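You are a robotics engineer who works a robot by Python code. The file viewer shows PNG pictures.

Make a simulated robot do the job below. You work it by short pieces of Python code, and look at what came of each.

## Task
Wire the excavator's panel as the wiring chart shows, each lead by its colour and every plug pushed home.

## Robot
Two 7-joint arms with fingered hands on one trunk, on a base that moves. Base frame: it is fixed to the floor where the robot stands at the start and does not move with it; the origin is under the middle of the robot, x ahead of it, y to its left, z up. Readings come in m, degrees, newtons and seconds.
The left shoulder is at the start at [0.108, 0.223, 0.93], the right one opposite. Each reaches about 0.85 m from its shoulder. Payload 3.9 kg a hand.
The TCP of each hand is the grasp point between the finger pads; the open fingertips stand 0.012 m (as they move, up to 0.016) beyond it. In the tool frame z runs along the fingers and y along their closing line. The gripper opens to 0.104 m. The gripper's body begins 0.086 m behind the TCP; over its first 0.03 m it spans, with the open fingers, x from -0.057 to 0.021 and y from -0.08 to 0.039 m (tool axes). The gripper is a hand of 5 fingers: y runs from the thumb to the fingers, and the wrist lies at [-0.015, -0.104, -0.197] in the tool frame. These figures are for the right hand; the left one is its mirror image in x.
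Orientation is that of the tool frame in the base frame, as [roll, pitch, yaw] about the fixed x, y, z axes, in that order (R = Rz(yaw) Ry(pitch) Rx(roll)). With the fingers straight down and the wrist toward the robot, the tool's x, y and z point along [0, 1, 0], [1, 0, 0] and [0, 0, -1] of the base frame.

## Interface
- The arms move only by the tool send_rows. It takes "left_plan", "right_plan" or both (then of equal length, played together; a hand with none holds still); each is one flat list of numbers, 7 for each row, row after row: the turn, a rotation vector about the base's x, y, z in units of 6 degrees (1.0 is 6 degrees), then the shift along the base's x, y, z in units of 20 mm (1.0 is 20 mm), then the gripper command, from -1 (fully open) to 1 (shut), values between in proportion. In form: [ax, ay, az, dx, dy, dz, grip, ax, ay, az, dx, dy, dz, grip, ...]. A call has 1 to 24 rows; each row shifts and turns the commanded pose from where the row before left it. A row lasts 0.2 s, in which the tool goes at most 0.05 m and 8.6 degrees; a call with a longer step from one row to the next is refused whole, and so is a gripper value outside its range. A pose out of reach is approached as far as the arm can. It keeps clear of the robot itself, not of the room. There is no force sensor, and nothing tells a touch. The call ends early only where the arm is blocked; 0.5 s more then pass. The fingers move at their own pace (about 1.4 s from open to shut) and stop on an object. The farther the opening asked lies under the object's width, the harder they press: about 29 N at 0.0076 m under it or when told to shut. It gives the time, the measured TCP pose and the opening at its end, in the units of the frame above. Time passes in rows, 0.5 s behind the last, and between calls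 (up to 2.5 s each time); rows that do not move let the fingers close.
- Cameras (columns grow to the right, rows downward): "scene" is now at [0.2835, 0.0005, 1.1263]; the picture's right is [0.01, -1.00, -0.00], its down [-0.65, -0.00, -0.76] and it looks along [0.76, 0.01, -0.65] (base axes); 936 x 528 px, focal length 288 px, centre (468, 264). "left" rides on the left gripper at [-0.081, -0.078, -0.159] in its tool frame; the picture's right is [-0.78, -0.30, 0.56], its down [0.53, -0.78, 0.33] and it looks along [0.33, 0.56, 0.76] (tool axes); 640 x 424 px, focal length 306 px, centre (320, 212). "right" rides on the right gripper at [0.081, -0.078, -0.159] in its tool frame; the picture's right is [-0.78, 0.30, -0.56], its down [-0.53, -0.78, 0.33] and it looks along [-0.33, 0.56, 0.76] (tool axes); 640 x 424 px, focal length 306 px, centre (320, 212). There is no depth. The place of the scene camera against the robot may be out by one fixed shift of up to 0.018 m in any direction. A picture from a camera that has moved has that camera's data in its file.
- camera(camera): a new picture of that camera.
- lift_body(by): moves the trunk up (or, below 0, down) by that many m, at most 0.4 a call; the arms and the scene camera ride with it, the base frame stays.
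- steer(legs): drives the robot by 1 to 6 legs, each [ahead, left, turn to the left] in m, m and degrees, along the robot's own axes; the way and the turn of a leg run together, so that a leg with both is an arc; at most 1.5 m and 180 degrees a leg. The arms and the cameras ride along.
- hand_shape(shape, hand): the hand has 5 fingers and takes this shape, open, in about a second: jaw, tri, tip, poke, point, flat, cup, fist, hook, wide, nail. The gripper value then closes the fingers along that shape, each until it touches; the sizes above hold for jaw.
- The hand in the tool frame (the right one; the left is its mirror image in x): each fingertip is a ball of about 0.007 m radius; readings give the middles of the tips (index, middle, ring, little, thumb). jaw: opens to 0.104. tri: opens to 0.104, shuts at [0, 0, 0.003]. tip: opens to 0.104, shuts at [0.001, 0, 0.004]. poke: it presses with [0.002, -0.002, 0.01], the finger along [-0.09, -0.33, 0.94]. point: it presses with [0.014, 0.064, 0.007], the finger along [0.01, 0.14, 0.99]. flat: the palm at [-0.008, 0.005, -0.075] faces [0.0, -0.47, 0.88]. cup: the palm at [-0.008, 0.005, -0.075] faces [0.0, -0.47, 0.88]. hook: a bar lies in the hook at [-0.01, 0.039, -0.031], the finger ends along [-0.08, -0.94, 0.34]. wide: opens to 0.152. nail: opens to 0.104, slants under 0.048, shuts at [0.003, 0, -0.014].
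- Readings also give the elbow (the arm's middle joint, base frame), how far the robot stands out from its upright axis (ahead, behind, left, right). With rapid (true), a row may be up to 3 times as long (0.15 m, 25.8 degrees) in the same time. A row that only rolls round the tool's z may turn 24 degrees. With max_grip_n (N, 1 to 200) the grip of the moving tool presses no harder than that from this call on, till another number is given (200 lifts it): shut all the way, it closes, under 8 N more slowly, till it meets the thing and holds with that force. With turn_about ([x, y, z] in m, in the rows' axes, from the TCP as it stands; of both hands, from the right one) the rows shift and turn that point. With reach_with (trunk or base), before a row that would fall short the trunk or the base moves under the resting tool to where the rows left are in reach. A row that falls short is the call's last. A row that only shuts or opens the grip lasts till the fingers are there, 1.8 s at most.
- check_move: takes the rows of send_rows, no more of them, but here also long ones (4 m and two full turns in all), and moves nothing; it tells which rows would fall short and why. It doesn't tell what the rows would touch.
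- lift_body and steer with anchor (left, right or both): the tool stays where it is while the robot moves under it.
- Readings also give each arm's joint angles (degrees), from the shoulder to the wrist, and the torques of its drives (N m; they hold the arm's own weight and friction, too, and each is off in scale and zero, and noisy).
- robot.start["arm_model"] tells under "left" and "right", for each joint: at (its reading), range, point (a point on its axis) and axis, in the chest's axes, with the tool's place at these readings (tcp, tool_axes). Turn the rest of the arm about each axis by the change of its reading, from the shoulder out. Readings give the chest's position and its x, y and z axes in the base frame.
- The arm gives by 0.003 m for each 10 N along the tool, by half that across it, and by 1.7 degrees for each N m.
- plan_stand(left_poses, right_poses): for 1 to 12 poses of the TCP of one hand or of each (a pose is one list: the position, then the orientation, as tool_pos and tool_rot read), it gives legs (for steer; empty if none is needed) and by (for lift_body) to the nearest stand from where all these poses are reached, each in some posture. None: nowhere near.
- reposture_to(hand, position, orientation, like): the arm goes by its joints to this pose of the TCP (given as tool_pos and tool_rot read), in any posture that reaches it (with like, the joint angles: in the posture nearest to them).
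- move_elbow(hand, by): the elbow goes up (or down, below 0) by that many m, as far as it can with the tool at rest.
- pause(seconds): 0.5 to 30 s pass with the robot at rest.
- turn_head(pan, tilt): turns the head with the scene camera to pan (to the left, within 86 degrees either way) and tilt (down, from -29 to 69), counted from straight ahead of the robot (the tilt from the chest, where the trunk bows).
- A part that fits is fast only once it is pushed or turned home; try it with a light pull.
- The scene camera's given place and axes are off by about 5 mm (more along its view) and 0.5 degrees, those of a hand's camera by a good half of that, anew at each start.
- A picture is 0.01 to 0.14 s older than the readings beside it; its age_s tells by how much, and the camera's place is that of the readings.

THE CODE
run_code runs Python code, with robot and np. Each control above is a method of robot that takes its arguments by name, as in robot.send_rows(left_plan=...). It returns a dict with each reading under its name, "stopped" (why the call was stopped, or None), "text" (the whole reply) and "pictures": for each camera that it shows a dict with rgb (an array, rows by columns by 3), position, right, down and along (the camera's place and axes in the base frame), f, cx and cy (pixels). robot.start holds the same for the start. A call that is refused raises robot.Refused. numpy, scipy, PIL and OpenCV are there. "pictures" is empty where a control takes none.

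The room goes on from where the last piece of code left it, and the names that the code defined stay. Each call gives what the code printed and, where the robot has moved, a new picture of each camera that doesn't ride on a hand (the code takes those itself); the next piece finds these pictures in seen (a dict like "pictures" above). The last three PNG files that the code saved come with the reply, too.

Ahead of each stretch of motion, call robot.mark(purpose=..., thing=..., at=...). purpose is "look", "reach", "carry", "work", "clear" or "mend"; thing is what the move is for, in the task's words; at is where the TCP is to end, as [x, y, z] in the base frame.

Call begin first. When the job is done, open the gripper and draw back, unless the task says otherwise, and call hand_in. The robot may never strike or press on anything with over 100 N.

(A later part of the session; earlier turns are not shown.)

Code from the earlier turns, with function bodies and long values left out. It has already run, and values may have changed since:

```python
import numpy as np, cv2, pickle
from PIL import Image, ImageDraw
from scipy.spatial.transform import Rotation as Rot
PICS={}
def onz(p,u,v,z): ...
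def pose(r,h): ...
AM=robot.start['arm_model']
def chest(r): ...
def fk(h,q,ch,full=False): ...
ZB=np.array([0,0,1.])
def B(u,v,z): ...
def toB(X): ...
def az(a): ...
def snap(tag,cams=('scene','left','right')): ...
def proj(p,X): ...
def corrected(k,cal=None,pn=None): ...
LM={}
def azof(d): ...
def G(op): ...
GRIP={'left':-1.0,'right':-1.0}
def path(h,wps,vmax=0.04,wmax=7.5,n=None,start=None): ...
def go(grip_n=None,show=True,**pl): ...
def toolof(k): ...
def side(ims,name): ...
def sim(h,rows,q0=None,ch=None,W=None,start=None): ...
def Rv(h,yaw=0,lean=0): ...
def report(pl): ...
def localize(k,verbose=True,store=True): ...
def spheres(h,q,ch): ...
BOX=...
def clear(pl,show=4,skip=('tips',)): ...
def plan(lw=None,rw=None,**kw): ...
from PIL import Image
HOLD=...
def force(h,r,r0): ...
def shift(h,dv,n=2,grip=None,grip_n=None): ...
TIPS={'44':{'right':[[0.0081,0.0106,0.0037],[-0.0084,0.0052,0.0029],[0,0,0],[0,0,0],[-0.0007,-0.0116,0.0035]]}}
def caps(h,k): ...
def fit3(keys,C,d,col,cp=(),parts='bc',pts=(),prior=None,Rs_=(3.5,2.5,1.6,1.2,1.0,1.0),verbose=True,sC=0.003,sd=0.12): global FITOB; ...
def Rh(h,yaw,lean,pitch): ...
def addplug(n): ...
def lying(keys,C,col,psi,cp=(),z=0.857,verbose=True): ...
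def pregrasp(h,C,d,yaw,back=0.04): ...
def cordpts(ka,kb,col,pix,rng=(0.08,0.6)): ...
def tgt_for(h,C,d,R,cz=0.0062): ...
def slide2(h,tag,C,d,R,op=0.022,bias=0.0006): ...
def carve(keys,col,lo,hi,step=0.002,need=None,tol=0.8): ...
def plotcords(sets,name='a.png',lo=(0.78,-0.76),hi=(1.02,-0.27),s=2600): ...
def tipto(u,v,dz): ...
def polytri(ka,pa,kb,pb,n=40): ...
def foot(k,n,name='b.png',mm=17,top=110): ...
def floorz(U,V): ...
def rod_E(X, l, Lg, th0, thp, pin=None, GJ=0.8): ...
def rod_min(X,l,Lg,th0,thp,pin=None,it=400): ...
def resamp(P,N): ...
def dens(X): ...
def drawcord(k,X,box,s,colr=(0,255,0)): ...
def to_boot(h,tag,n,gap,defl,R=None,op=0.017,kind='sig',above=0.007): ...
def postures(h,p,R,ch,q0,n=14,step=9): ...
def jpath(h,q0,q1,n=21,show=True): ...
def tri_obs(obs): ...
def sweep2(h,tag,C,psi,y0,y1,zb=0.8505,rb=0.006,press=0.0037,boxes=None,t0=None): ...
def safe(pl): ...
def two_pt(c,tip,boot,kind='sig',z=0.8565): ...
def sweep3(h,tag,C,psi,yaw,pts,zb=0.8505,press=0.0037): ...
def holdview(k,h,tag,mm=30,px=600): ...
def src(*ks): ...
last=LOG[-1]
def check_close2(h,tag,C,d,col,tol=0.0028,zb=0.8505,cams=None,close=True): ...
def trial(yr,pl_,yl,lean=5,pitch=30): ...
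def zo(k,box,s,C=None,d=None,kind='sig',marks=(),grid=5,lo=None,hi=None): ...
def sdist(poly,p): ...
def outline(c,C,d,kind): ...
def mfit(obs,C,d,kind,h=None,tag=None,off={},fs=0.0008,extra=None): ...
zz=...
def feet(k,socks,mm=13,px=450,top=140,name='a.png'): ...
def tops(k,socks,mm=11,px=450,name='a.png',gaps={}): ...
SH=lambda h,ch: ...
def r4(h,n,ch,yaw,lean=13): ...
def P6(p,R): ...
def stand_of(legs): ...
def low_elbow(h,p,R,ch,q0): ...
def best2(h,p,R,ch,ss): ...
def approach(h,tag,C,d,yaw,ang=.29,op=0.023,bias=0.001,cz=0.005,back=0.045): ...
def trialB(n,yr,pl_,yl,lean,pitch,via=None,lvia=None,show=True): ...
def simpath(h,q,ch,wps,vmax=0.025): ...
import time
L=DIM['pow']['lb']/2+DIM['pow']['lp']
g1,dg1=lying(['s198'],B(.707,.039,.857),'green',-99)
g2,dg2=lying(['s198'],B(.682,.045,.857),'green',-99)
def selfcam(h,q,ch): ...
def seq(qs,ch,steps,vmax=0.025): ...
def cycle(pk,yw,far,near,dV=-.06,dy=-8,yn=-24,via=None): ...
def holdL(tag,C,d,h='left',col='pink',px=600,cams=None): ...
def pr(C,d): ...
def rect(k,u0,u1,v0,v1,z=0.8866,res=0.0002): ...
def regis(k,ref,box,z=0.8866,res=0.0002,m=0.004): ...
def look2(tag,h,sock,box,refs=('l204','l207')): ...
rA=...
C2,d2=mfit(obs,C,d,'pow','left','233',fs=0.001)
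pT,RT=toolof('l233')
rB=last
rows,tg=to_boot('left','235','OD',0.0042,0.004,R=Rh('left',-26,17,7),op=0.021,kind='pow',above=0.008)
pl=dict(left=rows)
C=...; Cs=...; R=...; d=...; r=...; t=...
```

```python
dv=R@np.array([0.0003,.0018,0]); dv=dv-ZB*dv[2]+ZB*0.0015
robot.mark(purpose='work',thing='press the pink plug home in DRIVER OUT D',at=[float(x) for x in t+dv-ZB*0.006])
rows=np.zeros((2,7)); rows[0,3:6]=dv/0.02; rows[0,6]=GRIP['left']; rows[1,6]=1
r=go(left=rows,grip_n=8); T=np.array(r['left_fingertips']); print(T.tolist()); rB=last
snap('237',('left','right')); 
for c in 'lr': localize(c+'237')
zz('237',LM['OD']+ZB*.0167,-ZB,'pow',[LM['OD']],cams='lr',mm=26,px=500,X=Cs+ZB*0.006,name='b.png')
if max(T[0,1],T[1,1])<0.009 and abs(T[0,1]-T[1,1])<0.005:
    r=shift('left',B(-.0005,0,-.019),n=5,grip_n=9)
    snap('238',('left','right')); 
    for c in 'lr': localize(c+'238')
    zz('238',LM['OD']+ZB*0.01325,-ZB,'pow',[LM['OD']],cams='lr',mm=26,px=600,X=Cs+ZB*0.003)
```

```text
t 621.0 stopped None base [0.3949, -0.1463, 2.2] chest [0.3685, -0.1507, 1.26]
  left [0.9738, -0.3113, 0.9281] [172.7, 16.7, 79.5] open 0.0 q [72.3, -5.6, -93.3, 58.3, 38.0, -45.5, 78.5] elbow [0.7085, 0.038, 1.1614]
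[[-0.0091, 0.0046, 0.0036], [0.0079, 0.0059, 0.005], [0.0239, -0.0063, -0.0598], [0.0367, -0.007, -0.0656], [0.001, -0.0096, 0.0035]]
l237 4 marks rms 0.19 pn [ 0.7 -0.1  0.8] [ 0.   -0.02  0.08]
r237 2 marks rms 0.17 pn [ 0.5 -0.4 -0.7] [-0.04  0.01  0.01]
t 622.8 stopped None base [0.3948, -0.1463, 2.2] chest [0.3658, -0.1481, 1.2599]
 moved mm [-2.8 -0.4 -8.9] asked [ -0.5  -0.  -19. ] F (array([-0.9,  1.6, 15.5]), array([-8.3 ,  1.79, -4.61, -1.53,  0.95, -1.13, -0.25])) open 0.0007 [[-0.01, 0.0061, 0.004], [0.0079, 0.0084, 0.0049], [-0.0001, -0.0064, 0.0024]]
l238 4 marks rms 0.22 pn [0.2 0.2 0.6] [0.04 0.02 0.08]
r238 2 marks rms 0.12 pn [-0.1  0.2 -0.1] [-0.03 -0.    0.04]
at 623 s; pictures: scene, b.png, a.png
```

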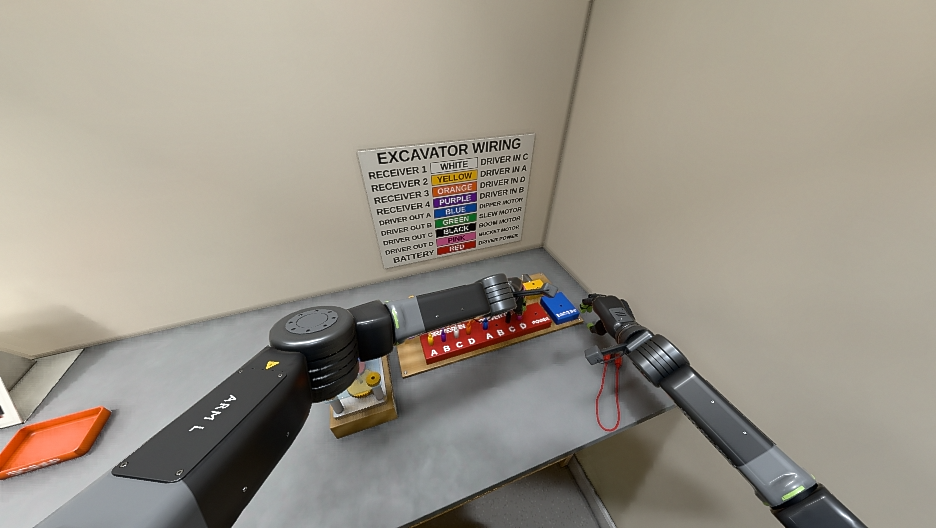

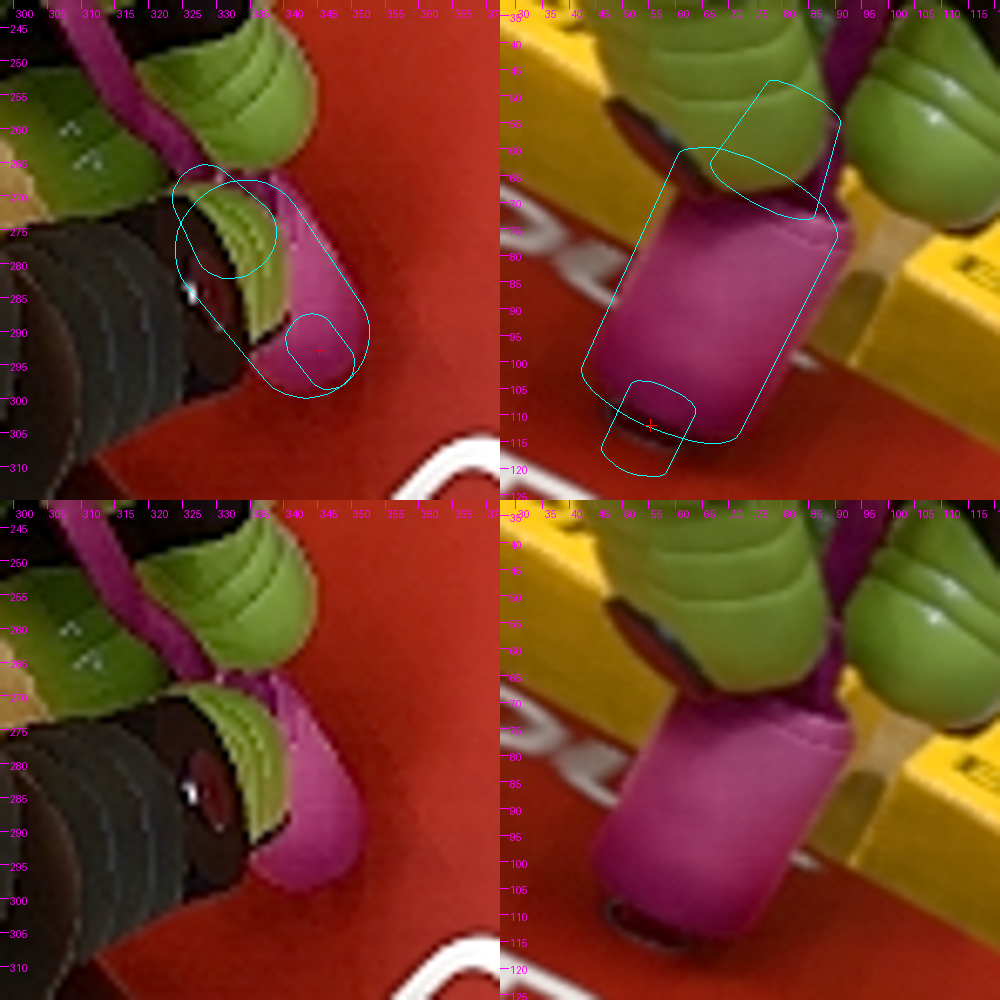

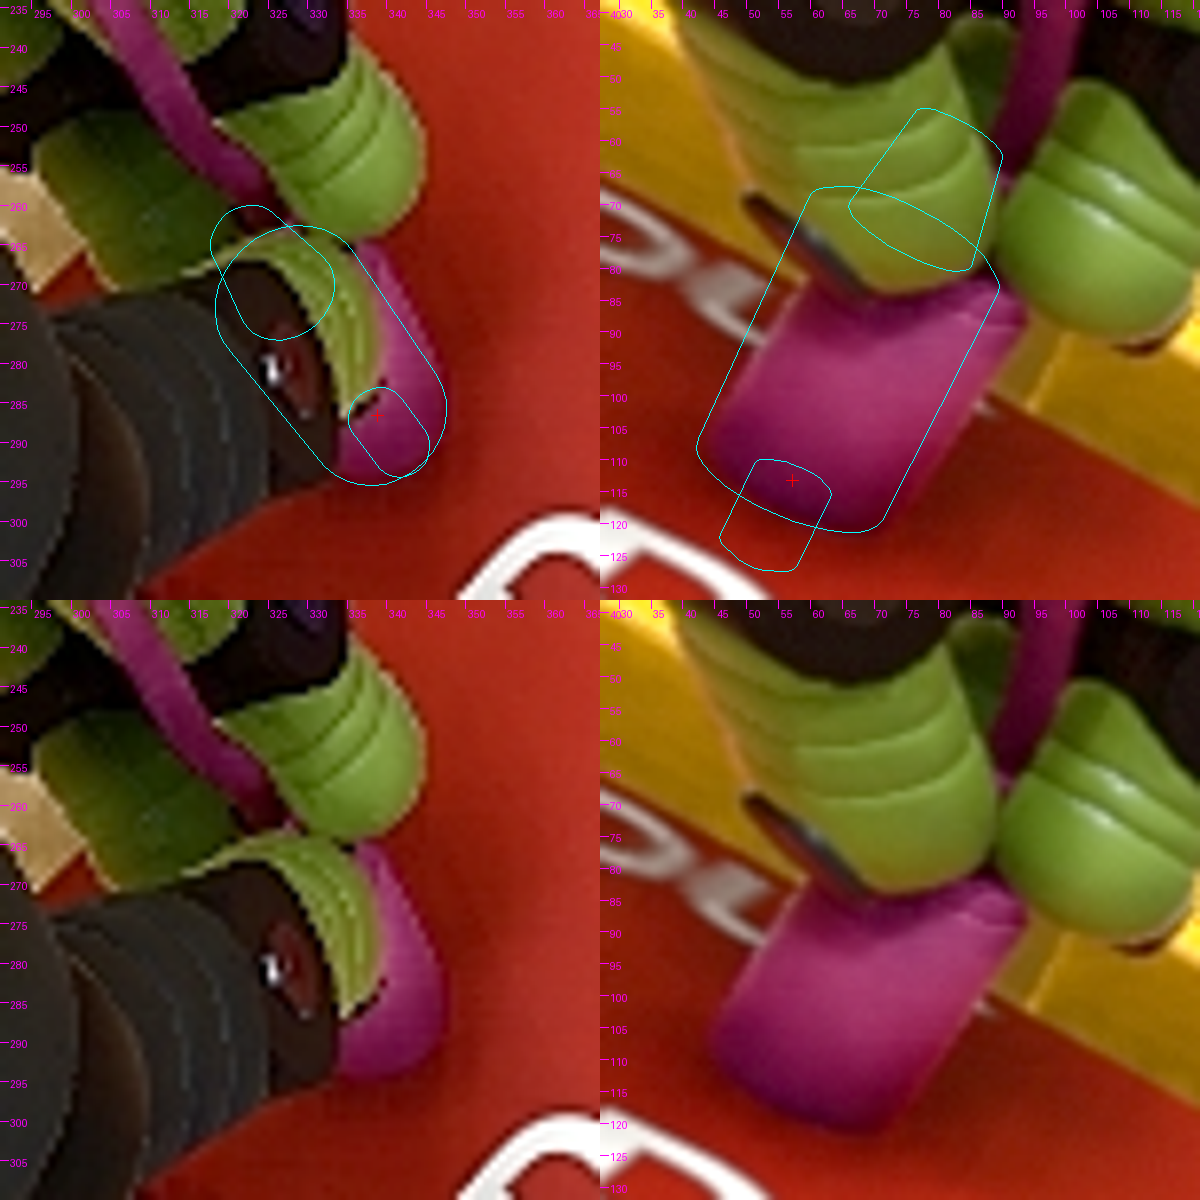

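```python
r=shift('left',B(-.0008,.0028,-.0035),n=2,grip_n=10); print(force('left',r,rB))
snap('239',('left','right')); 
for c in 'lr': localize(c+'239')
zz('239',LM['OD']+ZB*0.01325,-ZB,'pow',[LM['OD']],cams='lr',mm=26,px=600,X=Cs+ZB*0.003); feet('r239',['OD'],top=200,name='b.png')
```

```text
t 623.6 stopped None base [0.3949, -0.1463, 2.2] chest [0.3657, -0.1483, 1.2599]
 moved mm [-2.1  2.3  0.4] asked [-0.8  2.8 -3.5] F (array([-0.2, -0.7,  5. ]), array([-3.1 ,  1.24, -1.19, -0.61,  0.11, -0.56, -0.02])) open 0.0008 [[-0.009, 0.0058, 0.0039], [0.0096, 0.0087, 0.0049], [-0.0001, -0.0064, 0.0024]]
(array([-1. ,  0.9, 20.4]), array([-11.4 ,   3.03,  -5.8 ,  -2.14,   1.06,  -1.69,  -0.27]))
l239 4 marks rms 0.16 pn [0.1 0.5 0.6] [0.01 0.   0.12]
r239 2 marks rms 0.12 pn [-0.2  0.2 -0.1] [-0.03 -0.    0.03]
at 624 s; pictures: scene, a.png, b.png
```

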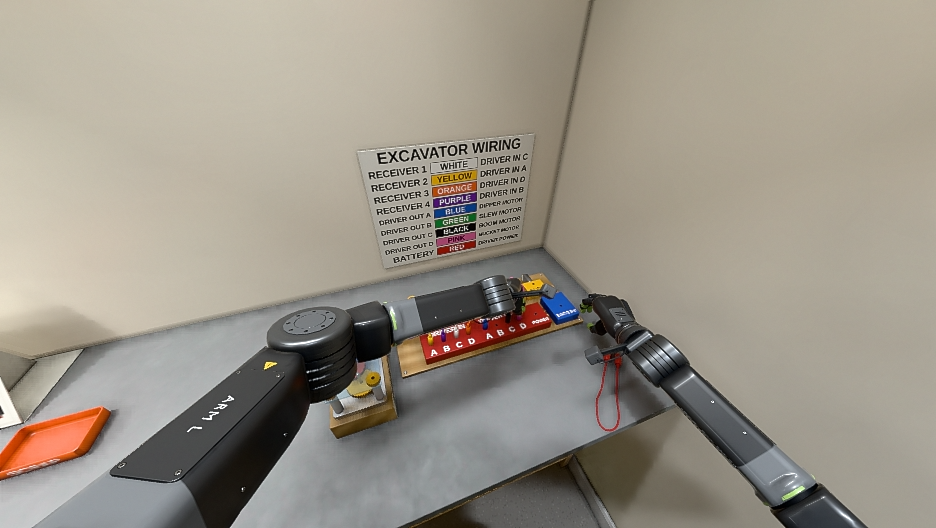

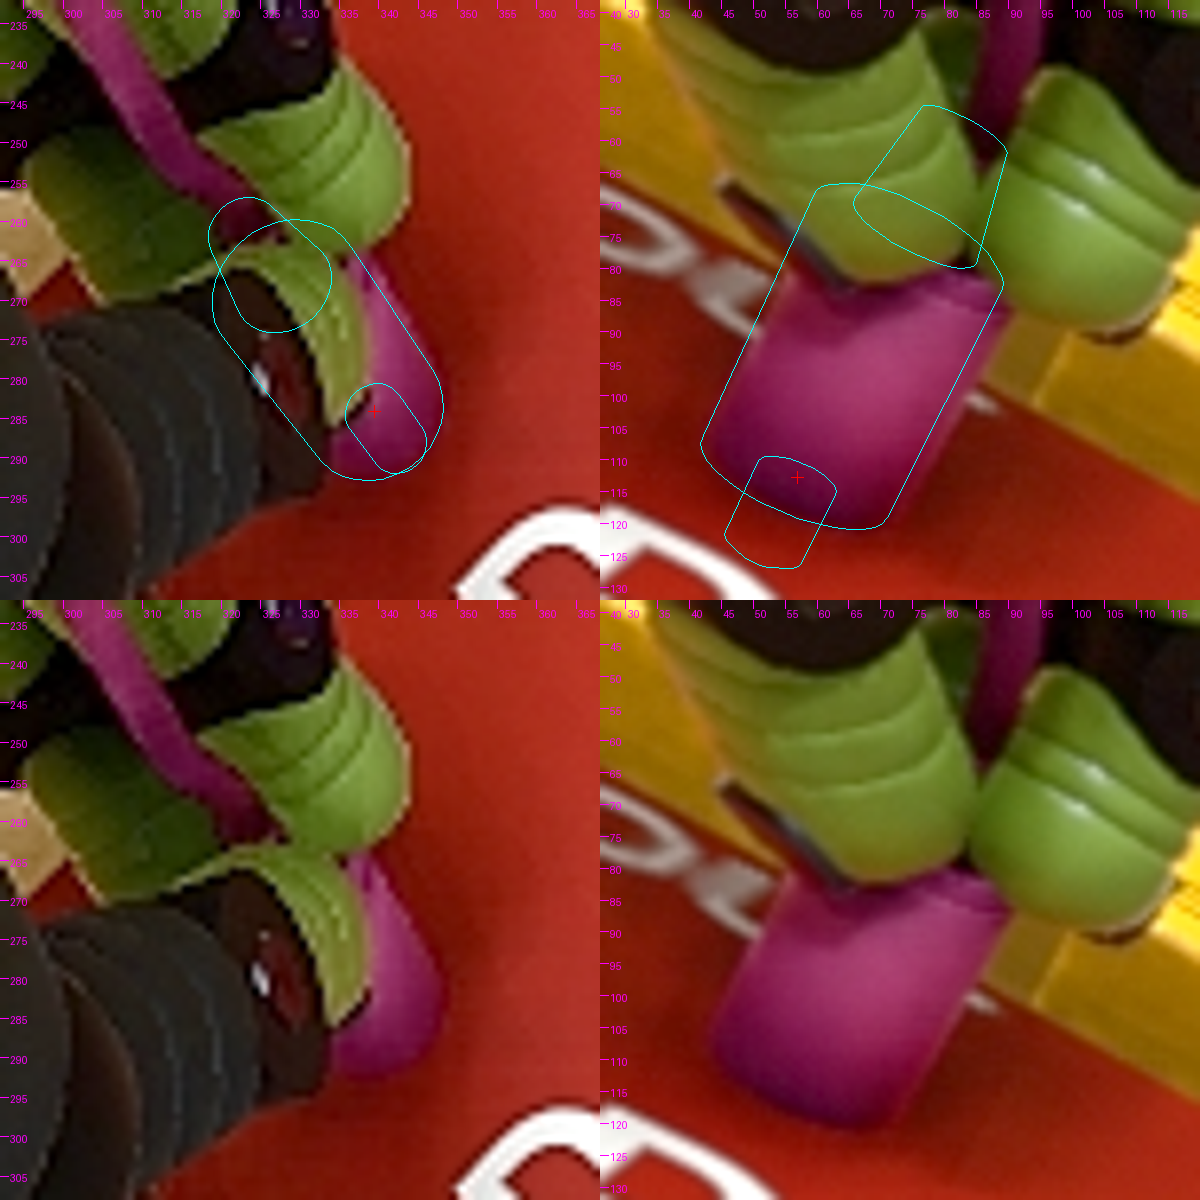

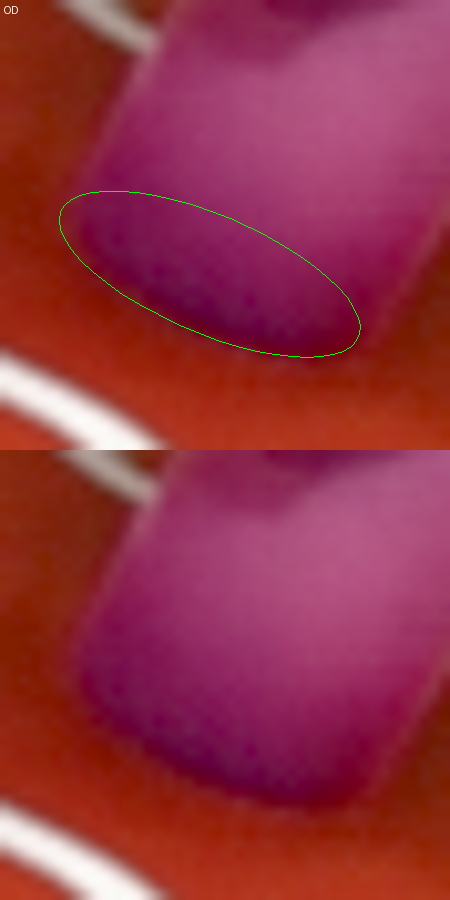

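```python
robot.mark(purpose='work',thing='light pull on the pink plug in DRIVER OUT D',at=[float(x) for x in pose(last,'left')[0]+ZB*0.003])
r=shift('left',B(0,0,.0175),n=4); print(force('left',r,rB))
snap('240',('right',)); localize('r240'); feet('r240',['OD'],top=200,name='c.png')
t,R=pose(last,'left')
rows=np.zeros((6,7)); rows[:,6]=G(.024); rows[0,5]=-.001/.02
for i,(du,dv_,dz) in enumerate([(0,.001,.008),(-.001,.003,.018),(-.003,.006,.024),(-.005,.008,.024),(-.003,.004,.011)]): rows[1+i,3:6]=B(du,dv_,dz)/.02
robot.mark(purpose='clear',thing='pink plug in DRIVER OUT D',at=[float(x) for x in t+B(-.012,.022,.085)])
r=go(left=rows); addplug('OD')
snap('241'); 
for c in 'slr': localize(c+'241')
feet('r241',['OD','Bucket'],top=200,px=420,name='a.png')
o=Image.new('RGB',(1280,424))
o.paste(Image.fromarray(PICS['l241']['rgb']),(0,0)); o.paste(Image.fromarray(PICS['r241']['rgb']),(640,0)); o.save('b.png')
```

```text
t 625.2 stopped None base [0.3949, -0.1463, 2.2] chest [0.3699, -0.1512, 1.2607]
 moved mm [2.5 0.3 2. ] asked [ 0.   0.  17.5] F (array([ -1.8,  -1.4, -23.7]), array([13.75, -1.3 ,  7.55,  0.98, -1.6 ,  1.86,  0.24])) open 0.0 [[-0.009, 0.0058, 0.0039], [0.0093, 0.0085, 0.0054], [-0.0004, -0.0067, 0.002]]
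(array([-3.3, -0.2, -3. ]), array([ 2.35,  1.73,  1.75, -1.16, -0.54,  0.17, -0.03]))
r240 2 marks rms 0.14 pn [-0.2 -0.6 -0.4] [-0.07  0.02 -0.01]
t 627.5 stopped None base [0.3949, -0.1463, 2.2] chest [0.3696, -0.1499, 1.2607]
  left [0.9538, -0.2902, 1.0055] [173.1, 16.5, 79.3] open 0.0239 q [79.4, 1.5, -90.3, 74.2, 42.5, -55.6, 79.9] elbow [0.7223, 0.0789, 1.2024]
s241 6 marks rms 0.09 pn [ 0.2 -0.1 -0.2] [ 0.   -0.02 -0.01]
l241 4 marks rms 0.15 pn [-0.2  0.   0.4] [0.   0.02 0.05]
r241 2 marks rms 0.15 pn [-0.4 -0.6 -0.3] [-0.07  0.02 -0.01]
at 628 s; pictures: scene, c.png, a.png, b.png
```

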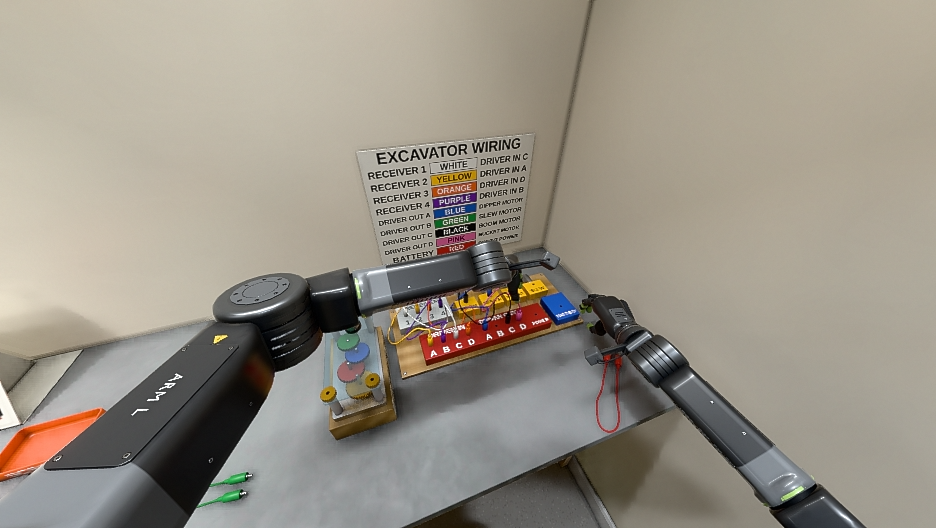

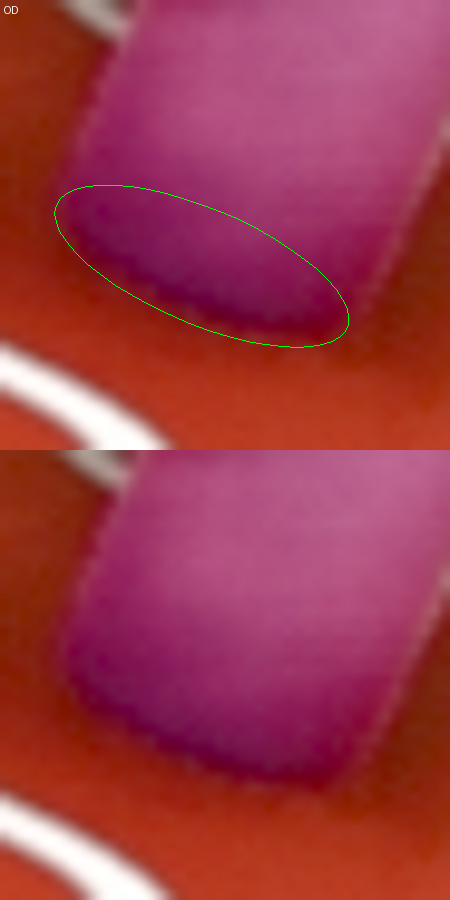

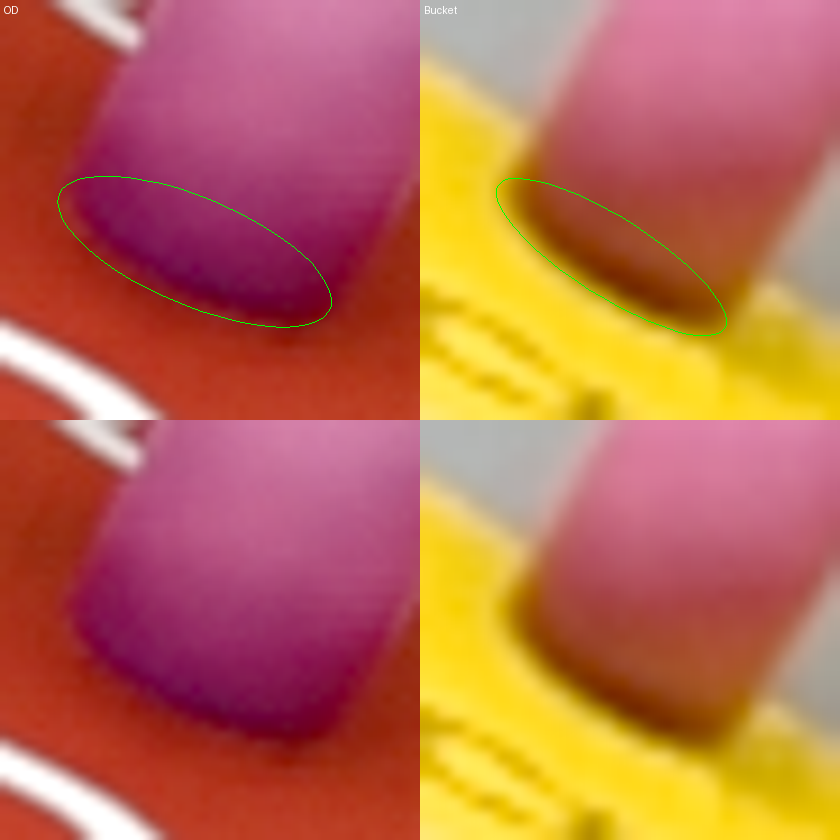

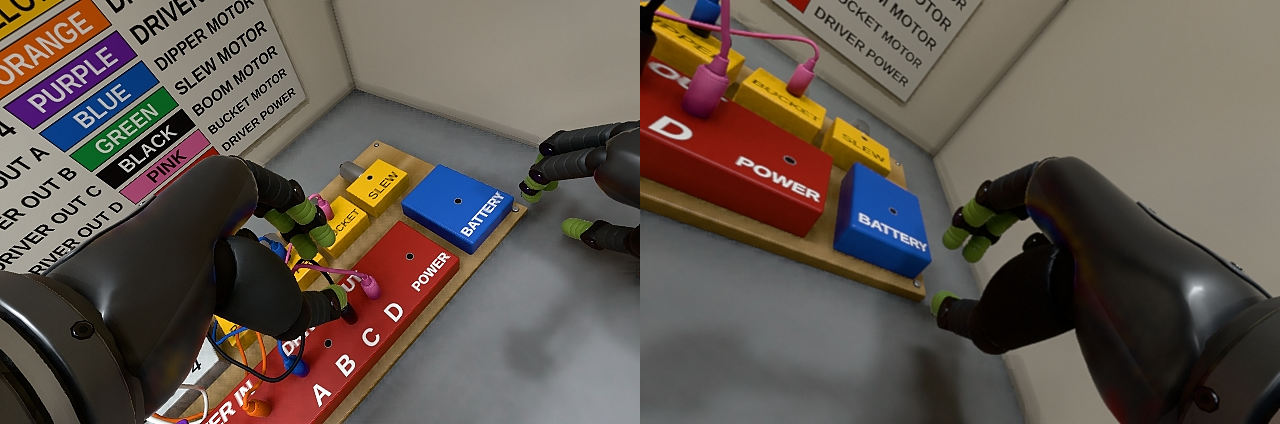

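```python
o=Image.new('RGB',(1750,900)); o.paste(zo('l241',(220,180,400,360),5),(0,0)); o.paste(zo('s241',(455,265,540,340),10),(900,0)); o.save('a.png')
```

```text
at 628 s; pictures: a.png
```

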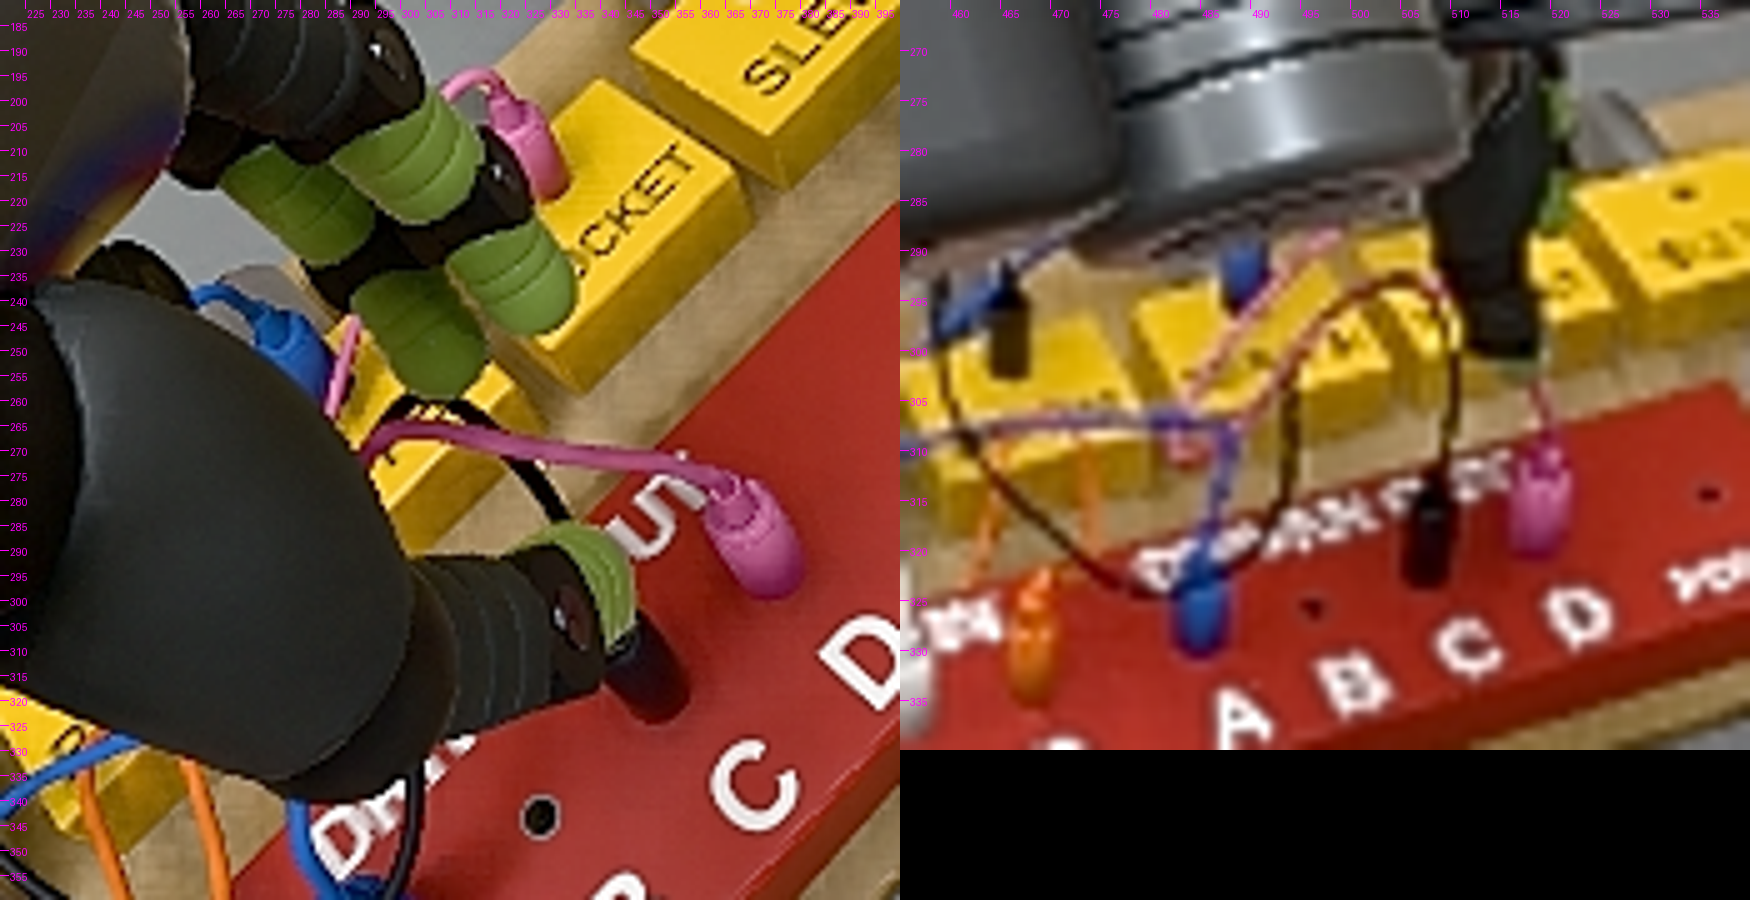

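```python
c=corrected('s241'); print('tray',toB(onz(c,107,410,.87)).round(2),toB(onz(c,80,455,.87)).round(2))
c=corrected('s215'); print('loop',[toB(onz(c,*p,.853)).round(3).tolist() for p in[(180,486),(130,500),(117,522)]])
g1,dg1=lying(['s215'],g1,'green',-99); g2,dg2=lying(['s215'],g2,'green',-99); print(azof(dg1),azof(dg2))
psi=-99.; yw=psi+90; Rr=Rv('left',yw,0); hov=g1+az(psi)*(-.024)+az(yw)*(-.0118)-Rr@np.array([0,-.018,0]); hov[2]=.888
q0={h:np.array(last[h+'_joint angles']) for h in('left','right')}; ch=chest(last)
toG=[(B(.80,-.50,1.05),Rh('left',-23,12,5),G(.022)),(B(.80,-.25,1.09),Rv('left',-15,3),G(.022)),(B(.79,-.02,1.04),Rv('left',-9,0),G(.022)),(hov+B(.02,-.003,.05),Rr,G(.022)),(hov,Rr,G(.022),.014)]
qG=seq(q0,ch,[('toG',toG,None),('down',[(np.r_[g1[:2],.8575],Rr)],None)],vmax=0.035)
for via in ([(B(.71,.04,.95),Rv('left',-9,0)),(B(.70,.01,1.12),Rv('left',-12,0)),(B(.675,-.07,1.235),Rv('left',-20,0)),(B(.66,-.20,1.24),Rv('left',-30,0)),(B(.68,-.35,1.235),Rv('left',-33,0)),(B(.70,-.40,1.2),Rv('left',-33,0))],
            [(B(.71,.04,.95),Rv('left',-9,0)),(B(.70,.01,1.12),Rv('left',-20,0)),(B(.67,-.07,1.235),Rv('left',-40,0)),(B(.645,-.20,1.24),Rv('left',-50,0)),(B(.67,-.37,1.235),Rv('left',-40,0)),(B(.70,-.42,1.2),Rv('left',-33,0))]):
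    seq(qG,ch,[('top',via,None)],vmax=0.03)
```

```text
tray [0.93 0.31 0.87] [0.84 0.32 0.87]
loop [[0.731, 0.137, 0.853], [0.737, 0.21, 0.853], [0.709, 0.215, 0.853]]
fit n [41] rms 0.5 C [0.705  0.0387 0.857 ] d [-0.154 -0.988 -0.001] sd mm [0.22 0.51 0.5 ] deg [1.1 0.9]
fit n [41] rms 0.63 C [0.6797 0.0427 0.857 ] d [-0.124 -0.992  0.   ] sd mm [0.2 0.5 0.5] deg [1.1 0.9]
-98.88463764943276 -97.13329726178983
## toG 26 [('rwallR', 0.047), ('lgear', 0.067), ('lpOC', 0.072)]
    left [75, 100, -118, 129, 17, -36, 76] mg 11 q6max -36 err 0.0 E [0.45 0.28 1.26] minV -0.132 minZ 1.21 selfcam 0.069
## down 3 [('rwallR', 0.047), ('lgear', 0.124), ('lgearbase', 0.134)]
    left [74, 93, -125, 128, 4, -40, 90] mg 15 q6max -36 err 0.0 E [0.49 0.27 1.25] minV 0.269 minZ 1.25 selfcam 0.072
## top 27 [('rwallR', 0.047), ('lgear', 0.128), ('lgearbase', 0.135)]
    left [-49, 147, 85, 123, 92, -75, 76] mg 0 q6max -40 err 0.095 E [0.65 0.05 1.45] minV 0.041 minZ 1.25 selfcam 0.065
## top 28 [('rwallR', 0.047), ('lgear', 0.128), ('lgearbase', 0.135)]
    left [105, 15, -79, 109, 72, -90, 77] mg 0 q6max -40 err 0.0 E [ 0.72 -0.07  1.35] minV -0.068 minZ 1.25 selfcam 0.052
at 628 s; pictures: none, as the robot has not moved
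```

```python
viaG=[(B(.703,.035,.882),Rv('left',-9,0),1),(B(.66,-.04,.885),Rv('left',-20,0),1),(B(.635,-.15,.882),Rv('left',-33,0),1),(B(.635,-.27,.89),Rv('left',-33,0),1),(B(.65,-.36,.99),Rv('left',-30,0),1),(B(.66,-.41,1.12),Rv('left',-30,0),1),(B(.675,-.425,1.225),Rv('left',-32,0),1),(B(.695,-.425,1.20),Rv('left',-33,0),1)]
qT=seq(qG,ch,[('top',viaG,[(B(.725,-.50,.90),Rh('right',-5,14,4))])],vmax=0.03)
p,R=fk('left',qG['left'],ch); rows=path('left',viaG,start=(p,R),vmax=.03)
for o_ in sim('left',rows,q0=qG['left'],ch=ch)[::2]: print(o_[0].round(),o_[1].round(2),o_[2].round(2))
```

```text
## top 27 [('lgearbase', 0.017), ('lgear', 0.028), ('arms', 0.044)]
    left [99, 12, -73, 109, 68, -97, 75] mg 0 q6max -40 err 0.0 E [ 0.72 -0.08  1.32] minV -0.095 minZ 1.16 selfcam 0.062
    right [18, 34, -33, 115, 29, -66, 37] mg 28 q6max -30 err 0.0 E [ 0.34 -0.67  1.  ] minV -0.708 minZ 1.0 selfcam 0.063
[  75.   96. -122.  131.    9.  -41.   85.] [0.47 0.27 1.25] [0.6  0.07 1.07]
[  74.   94. -123.  137.    6.  -44.   84.] [0.48 0.27 1.25] [0.58 0.04 1.08]
[  73.   84. -125.  142.    1.  -53.   87.] [0.53 0.25 1.24] [ 0.56 -0.01  1.08]
[  71.   71. -124.  143.    1.  -60.   89.] [0.59 0.22 1.21] [ 0.56 -0.05  1.08]
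[  70.   57. -121.  142.    4.  -69.   92.] [0.64 0.16 1.19] [ 0.55 -0.11  1.08]
[  69.   43. -116.  138.   11.  -77.   95.] [0.68 0.09 1.16] [ 0.55 -0.17  1.08]
[  70.   33. -111.  134.   18.  -82.   96.] [0.7  0.04 1.16] [ 0.56 -0.22  1.09]
[  74.   26. -104.  132.   29.  -87.   96.] [ 0.72 -0.    1.18] [ 0.56 -0.26  1.14]
[ 80.  20. -96. 129.  39. -92.  95.] [ 0.73 -0.04  1.2 ] [ 0.57 -0.3   1.19]
[ 85.  16. -90. 126.  49. -95.  93.] [ 0.73 -0.06  1.23] [ 0.57 -0.32  1.24]
[ 90.  13. -83. 122.  57. -97.  90.] [ 0.73 -0.08  1.27] [ 0.57 -0.34  1.3 ]
[  97.   11.  -76.  116.   65. -100.   85.] [ 0.72 -0.09  1.3 ] [ 0.58 -0.35  1.36]
[ 102.   10.  -71.  110.   71. -101.   79.] [ 0.72 -0.1   1.33] [ 0.59 -0.36  1.42]
[ 99.  12. -73. 109.  68. -97.  75.] [ 0.72 -0.08  1.32] [ 0.62 -0.36  1.4 ]
at 628 s; pictures: none, as the robot has not moved
```

```python
lo,hi=np.array(AM['left']['range']).T
def evalG(x):
    w=[(B(.703,.035,.882),Rv('left',-9,0),1)]+[(B(x[i,0],V,x[i,1]),Rh('left',x[i,2],x[i,3],x[i,4]),1) for i,V in enumerate((-.04,-.12,-.20,-.28))]+[(B(.65,-.36,.99),Rv('left',-30,0),1)]
    rows=path('left',w,start=(p,R),vmax=.03); o=sim('left',rows,q0=qG['left'],ch=ch); mg=min(np.minimum(a[0]-lo,hi-a[0]).min() for a in o); cl=9
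    for a in o:
        X,rr=spheres('left',a[0],ch); X=toB(X)
        for bn in('gear','gearbase'):
            l_,h_=BOX[bn]; cl=min(cl,(np.linalg.norm(np.maximum(0,np.maximum(l_-X,X-h_)),axis=1)-rr).min())
    return min(mg,8)+min(cl,.028)*300-0.01*np.abs(x[:,3:]).sum()-0.01*np.abs(np.diff(np.r_[-9,x[:,2],-30])).sum()-5*max(0,x[1:,0].max()-.65)*20,mg,cl,w
x=np.array([[.665,.88,-25,0,-4],[.645,.878,-35,0,-4],[.63,.878,-35,0,0],[.63,.885,-33,0,0]],float); best=evalG(x); rng=np.random.default_rng(0); t0=time.time()
while time.time()-t0<50:
    y=x+rng.normal(size=x.shape)*[.006,.003,5,2,3]*(rng.random(x.shape)<.3); y[:,1]=np.maximum(y[:,1],.876); e=evalG(y)
    if e[0]>best[0]: x,best=y,e
print(x.round(3),best[:3])
```

```text
[[  0.641   0.876 -43.842   5.093   0.797]
 [  0.626   0.882 -54.217  13.256   8.906]
 [  0.612   0.88  -50.834  15.433 -12.423]
 [  0.646   0.88  -34.948  -4.403   7.091]] (np.float64(14.612958363774688), np.float64(8.120041177586131), np.float64(0.0266043465103484))
at 628 s; pictures: none, as the robot has not moved
```

```python
xG=np.array([[.645,.88,-42,4,0],[.625,.882,-54,10,0],[.618,.882,-50,10,-4],[.635,.89,-36,2,0]]); print(evalG(xG)[:3])
pl=plan(lw=toG,vmax=0.04)
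if safe(pl):
    robot.mark(purpose='reach',thing='green lead, first plug',at=[float(x) for x in hov])
    r=go(**pl)
    snap('242'); TIPS['242']={hh:last[hh+'_fingertips'] for hh in('left','right')}
    for c in 'slr': localize(c+'242')
    k='l242'; u,v=proj(corrected(k),(g1+g2)/2); box=(int(u)-90,int(v)-80,int(u)+70,int(v)+80)
    im=zo(k,box,6,g1,dg1,'pow'); dr=ImageDraw.Draw(im)
    for o_ in outline(corrected(k),g2,dg2,'pow'):
        q_=[tuple((p_-box[:2])*6) for p_ in o_]; dr.line(q_+q_[:1],fill=(0,255,255))
    im.save('a.png')
```

```text
(np.float64(13.927455222759802), np.float64(6.789256011236205), np.float64(0.027093997371745324))
left 23 q [  75.  100. -118.  130.   17.  -36.   76.] elbow end [0.45 0.28 1.26] minV -0.131 minZ 1.21 wrist [0.61 0.09 1.09] err 0.0 margin 11.0
[(0.07, 'l:gear', 11, 'tips'), (0.075, 'l:pOC', 0, 'tips'), (0.081, 'l:pOD', 0, 'tips'), (0.082, 'l:bench', 22, 'mcp')]
safe
t 633.0 stopped None base [0.3949, -0.1463, 2.2] chest [0.3664, -0.1458, 1.2611]
  left [0.6644, 0.2701, 0.8895] [179.6, -0.1, 98.5] open 0.0223 q [75.6, 99.7, -118.7, 129.6, 16.0, -36.8, 76.6] elbow [0.3465, 0.4002, 1.2606]
s242 8 marks rms 0.16 pn [-0.  -0.2  0. ] [-0.01 -0.01  0.02]
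l242 no marks
r242 3 marks rms 0.28 pn [0.3 0.4 0.2] [-0.04  0.09  0.06]
at 633 s; pictures: scene, a.png
```

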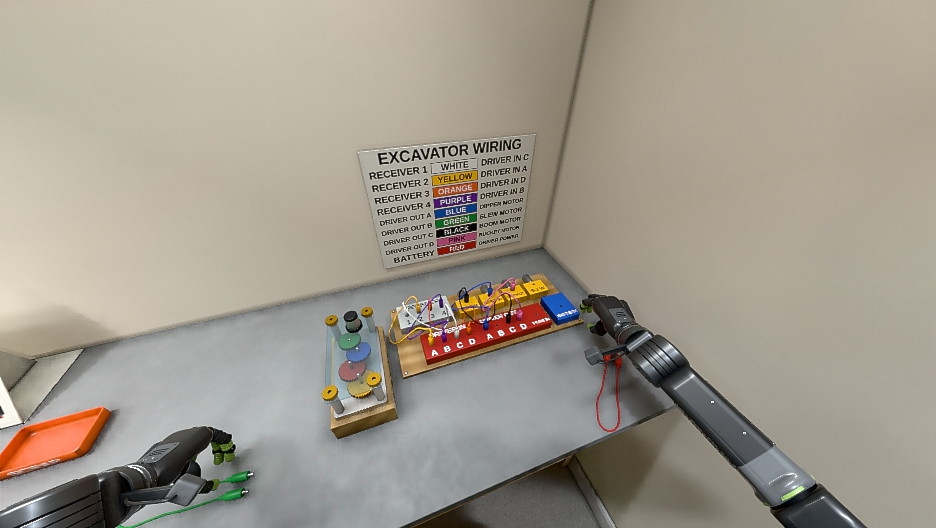

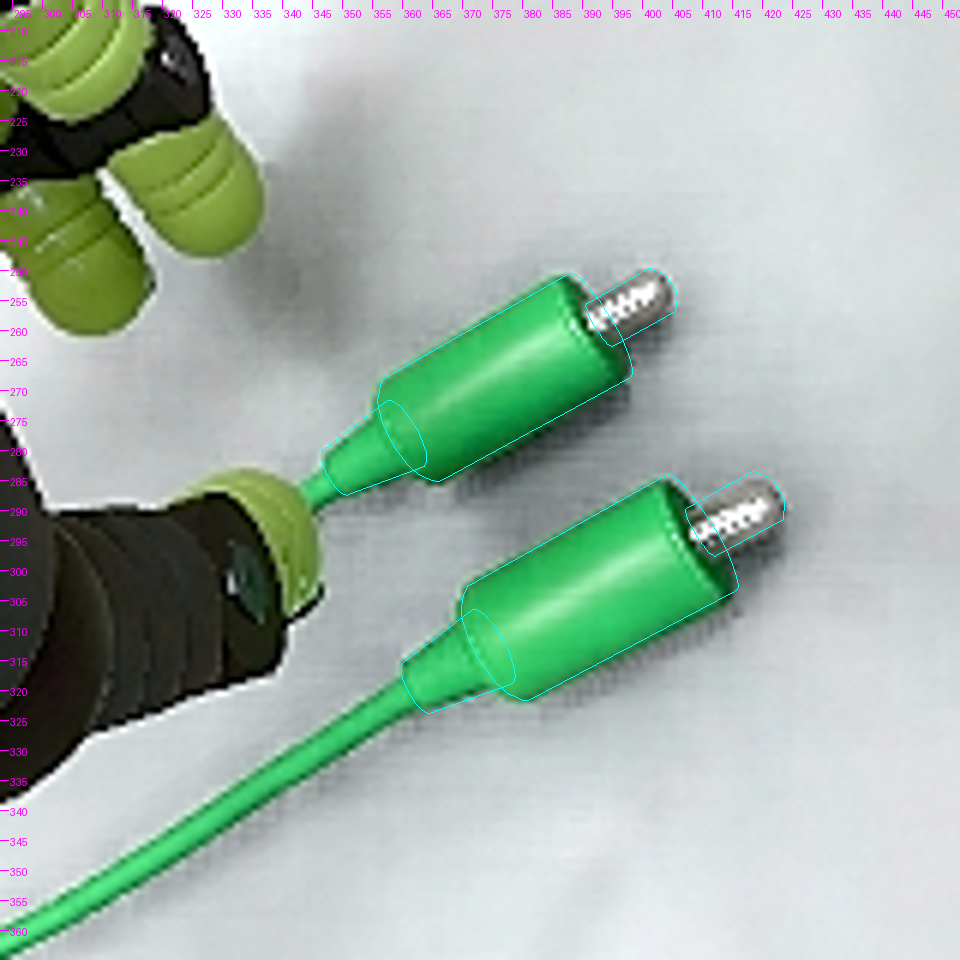

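```python
def sweep3(h,tag,C,psi,yaw):
    t,R=toolof(h[0]+tag); f=az(psi); n=az(yaw); Rr=Rv(h,yaw,0); th=np.array(last[h+'_fingertips'][4])*[1,1,0]; P=[]
    for a,b,z in[(-.024,-.0122,.879),(-.024,-.0122,.868),(-.024,-.0125,.8625),(-.0235,-.0185,.8622),(-.0225,-.0228,.8622),(-.021,-.0170,.8622),(-.013,-.0150,.8622),(-.004,-.0150,.8622),(0.0003,-.0150,.8605),(0.0003,-.0152,.8580)]:
        p=np.array(C)+f*a+n*b-Rr@th; p[2]=z; P.append(p)
    rows=np.zeros((len(P),7)); rows[:,3:6]=np.diff(np.vstack([t,P]),axis=0)/.02; rows[:,6]=GRIP[h]; rows[:2,:3]=Rot.from_matrix(Rr@R.T).as_rotvec(degrees=True)/12
    return rows,P[-1]
c=corrected('l242'); b1,db1=two_pt(c,(404,253.5),(348.5,283),'pow',0.857); print(toB(b1).round(4),azof(db1),toB(g1).round(4))
Cp=(b1+g1)/2
rows,pe=sweep3('left','242',Cp,-99,-9); pl=dict(left=rows); report(pl)
if safe(pl):
    robot.mark(purpose='reach',thing='green lead, first plug',at=[float(x) for x in pe])
    r0=last; r=go(**pl); print(force('left',r,r0),r['left_fingertips'])
    snap('243',('left',)); TIPS['243']={hh:last[hh+'_fingertips'] for hh in('left','right')}
    t,R=toolof('l243'); print(toB(t).round(4),(R.T@(Cp-t)).round(4))
    zo('l243',(280,220,420,340),7,t+R@np.array([0,-.0035,.0046]),-R[:,0],'pow').save('a.png')
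```

```text
length 0.0451 0.0455
[0.7052 0.0391 0.857 ] -100.15660214189121 [0.705  0.0387 0.857 ]
left 10 q [  75.   92. -125.  128.    5.  -40.   90.] elbow end [0.49 0.27 1.25] minV 0.273 minZ 1.248 wrist [0.61 0.07 1.06] err 0.0 margin 16.0
safe
t 635.5 stopped None base [0.3948, -0.1463, 2.2] chest [0.3656, -0.1482, 1.2611]
  left [0.6658, 0.2504, 0.862] [-180.0, -0.3, 98.3] open 0.0237 q [74.0, 92.6, -123.0, 128.3, 6.5, -40.3, 88.1] elbow [0.3862, 0.4054, 1.2499]
(array([2.4, 2.2, 8.3]), array([-2.31, -1.08, -3.67,  0.37,  0.98,  0.58,  0.08])) [[-0.0085, 0.0189, 0.0038], [0.008, 0.018, 0.0035], [0.0253, -0.0067, -0.055], [0.0362, -0.0082, -0.0614], [0.0032, -0.0196, 0.0032]]
[0.7091 0.0377 0.8625] [ 0.0005 -0.0042  0.0055]
at 635 s; pictures: scene, a.png
```

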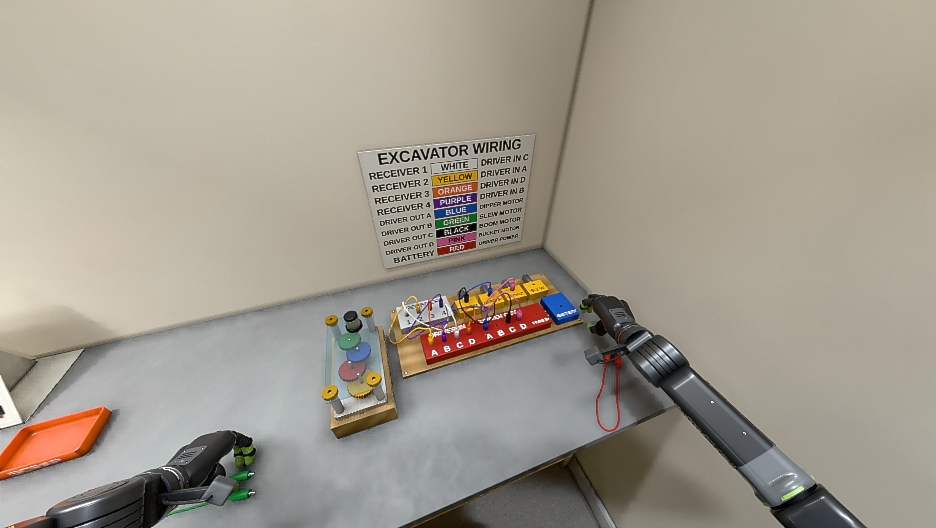

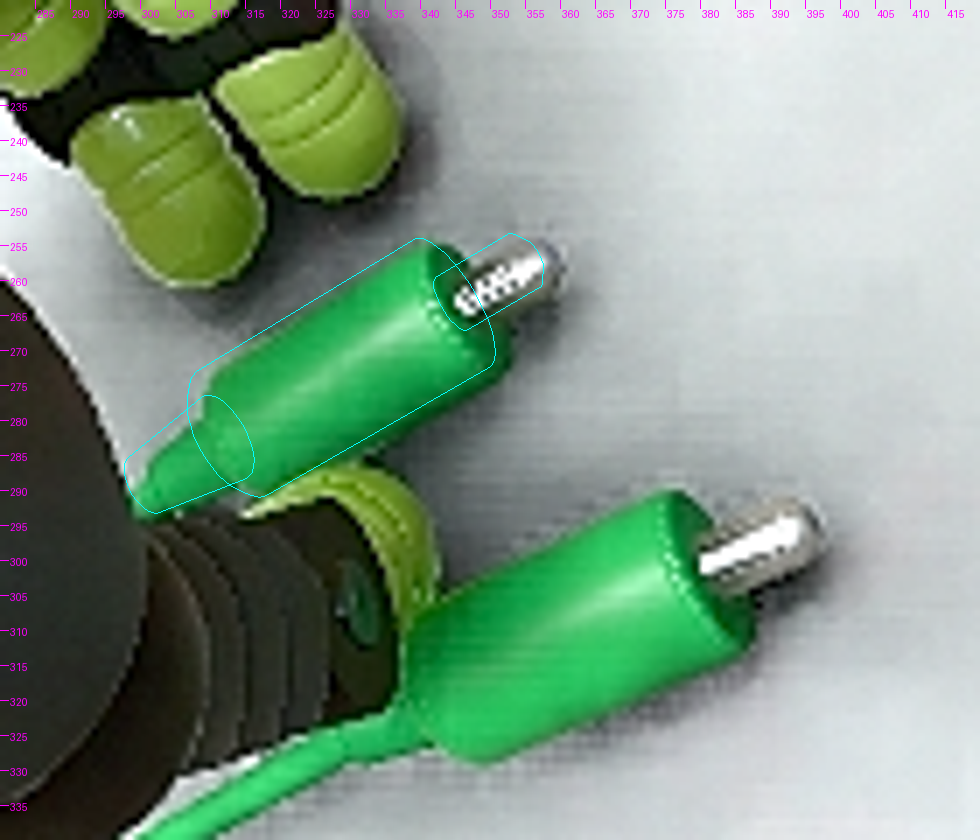

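```python
rows=np.zeros((1,7)); rows[0,6]=1
r=go(left=rows,grip_n=7); print(force('left',r,r0),r['left_fingertips'])
snap('244',('left',))
robot.mark(purpose='carry',thing='green lead',at=[float(x) for x in B(.695,-.425,1.20)])
rows=np.zeros((5,7)); rows[:,6]=1; rows[:,5]=np.array([2.5,2.5,4,7,7])/20
r=go(left=rows); print(r['left_fingertips'])
snap('245'); TIPS['245']={hh:last[hh+'_fingertips'] for hh in('left','right')}
side([zo('l244',(280,220,420,340),5.5),zo('l245',(280,220,420,340),5.5)],'a.png')
```

```text
t 636.2 stopped None base [0.3948, -0.1463, 2.2] chest [0.3646, -0.1487, 1.2609]
  left [0.6649, 0.2491, 0.8623] [-179.7, -0.3, 98.4] open 0.0113 q [74.0, 92.5, -122.9, 128.4, 7.1, -40.4, 87.6] elbow [0.3862, 0.4054, 1.2499]
(array([-1.4,  2. , 10.9]), array([-1.68, -1.32, -2.89, -0.9 ,  0.58,  0.23,  0.02])) [[-0.0093, 0.011, 0.0033], [0.0077, 0.0108, 0.0038], [0.0253, -0.0067, -0.055], [0.0362, -0.0082, -0.0614], [0.004, -0.0175, 0.0031]]
t 638.0 stopped None base [0.3949, -0.1463, 2.2] chest [0.3666, -0.1471, 1.2602]
  left [0.6665, 0.2486, 0.8793] [180.0, 0.0, 98.4] open 0.0051 q [74.5, 95.3, -120.2, 130.9, 11.2, -41.1, 83.2] elbow [0.3703, 0.4036, 1.2535]
[[-0.008, 0.0081, 0.0038], [0.0084, 0.0082, 0.0046], [0.0256, -0.0058, -0.0652], [0.0373, -0.006, -0.0698], [0.0026, -0.0161, 0.0025]]
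at 638 s; pictures: scene, a.png
```

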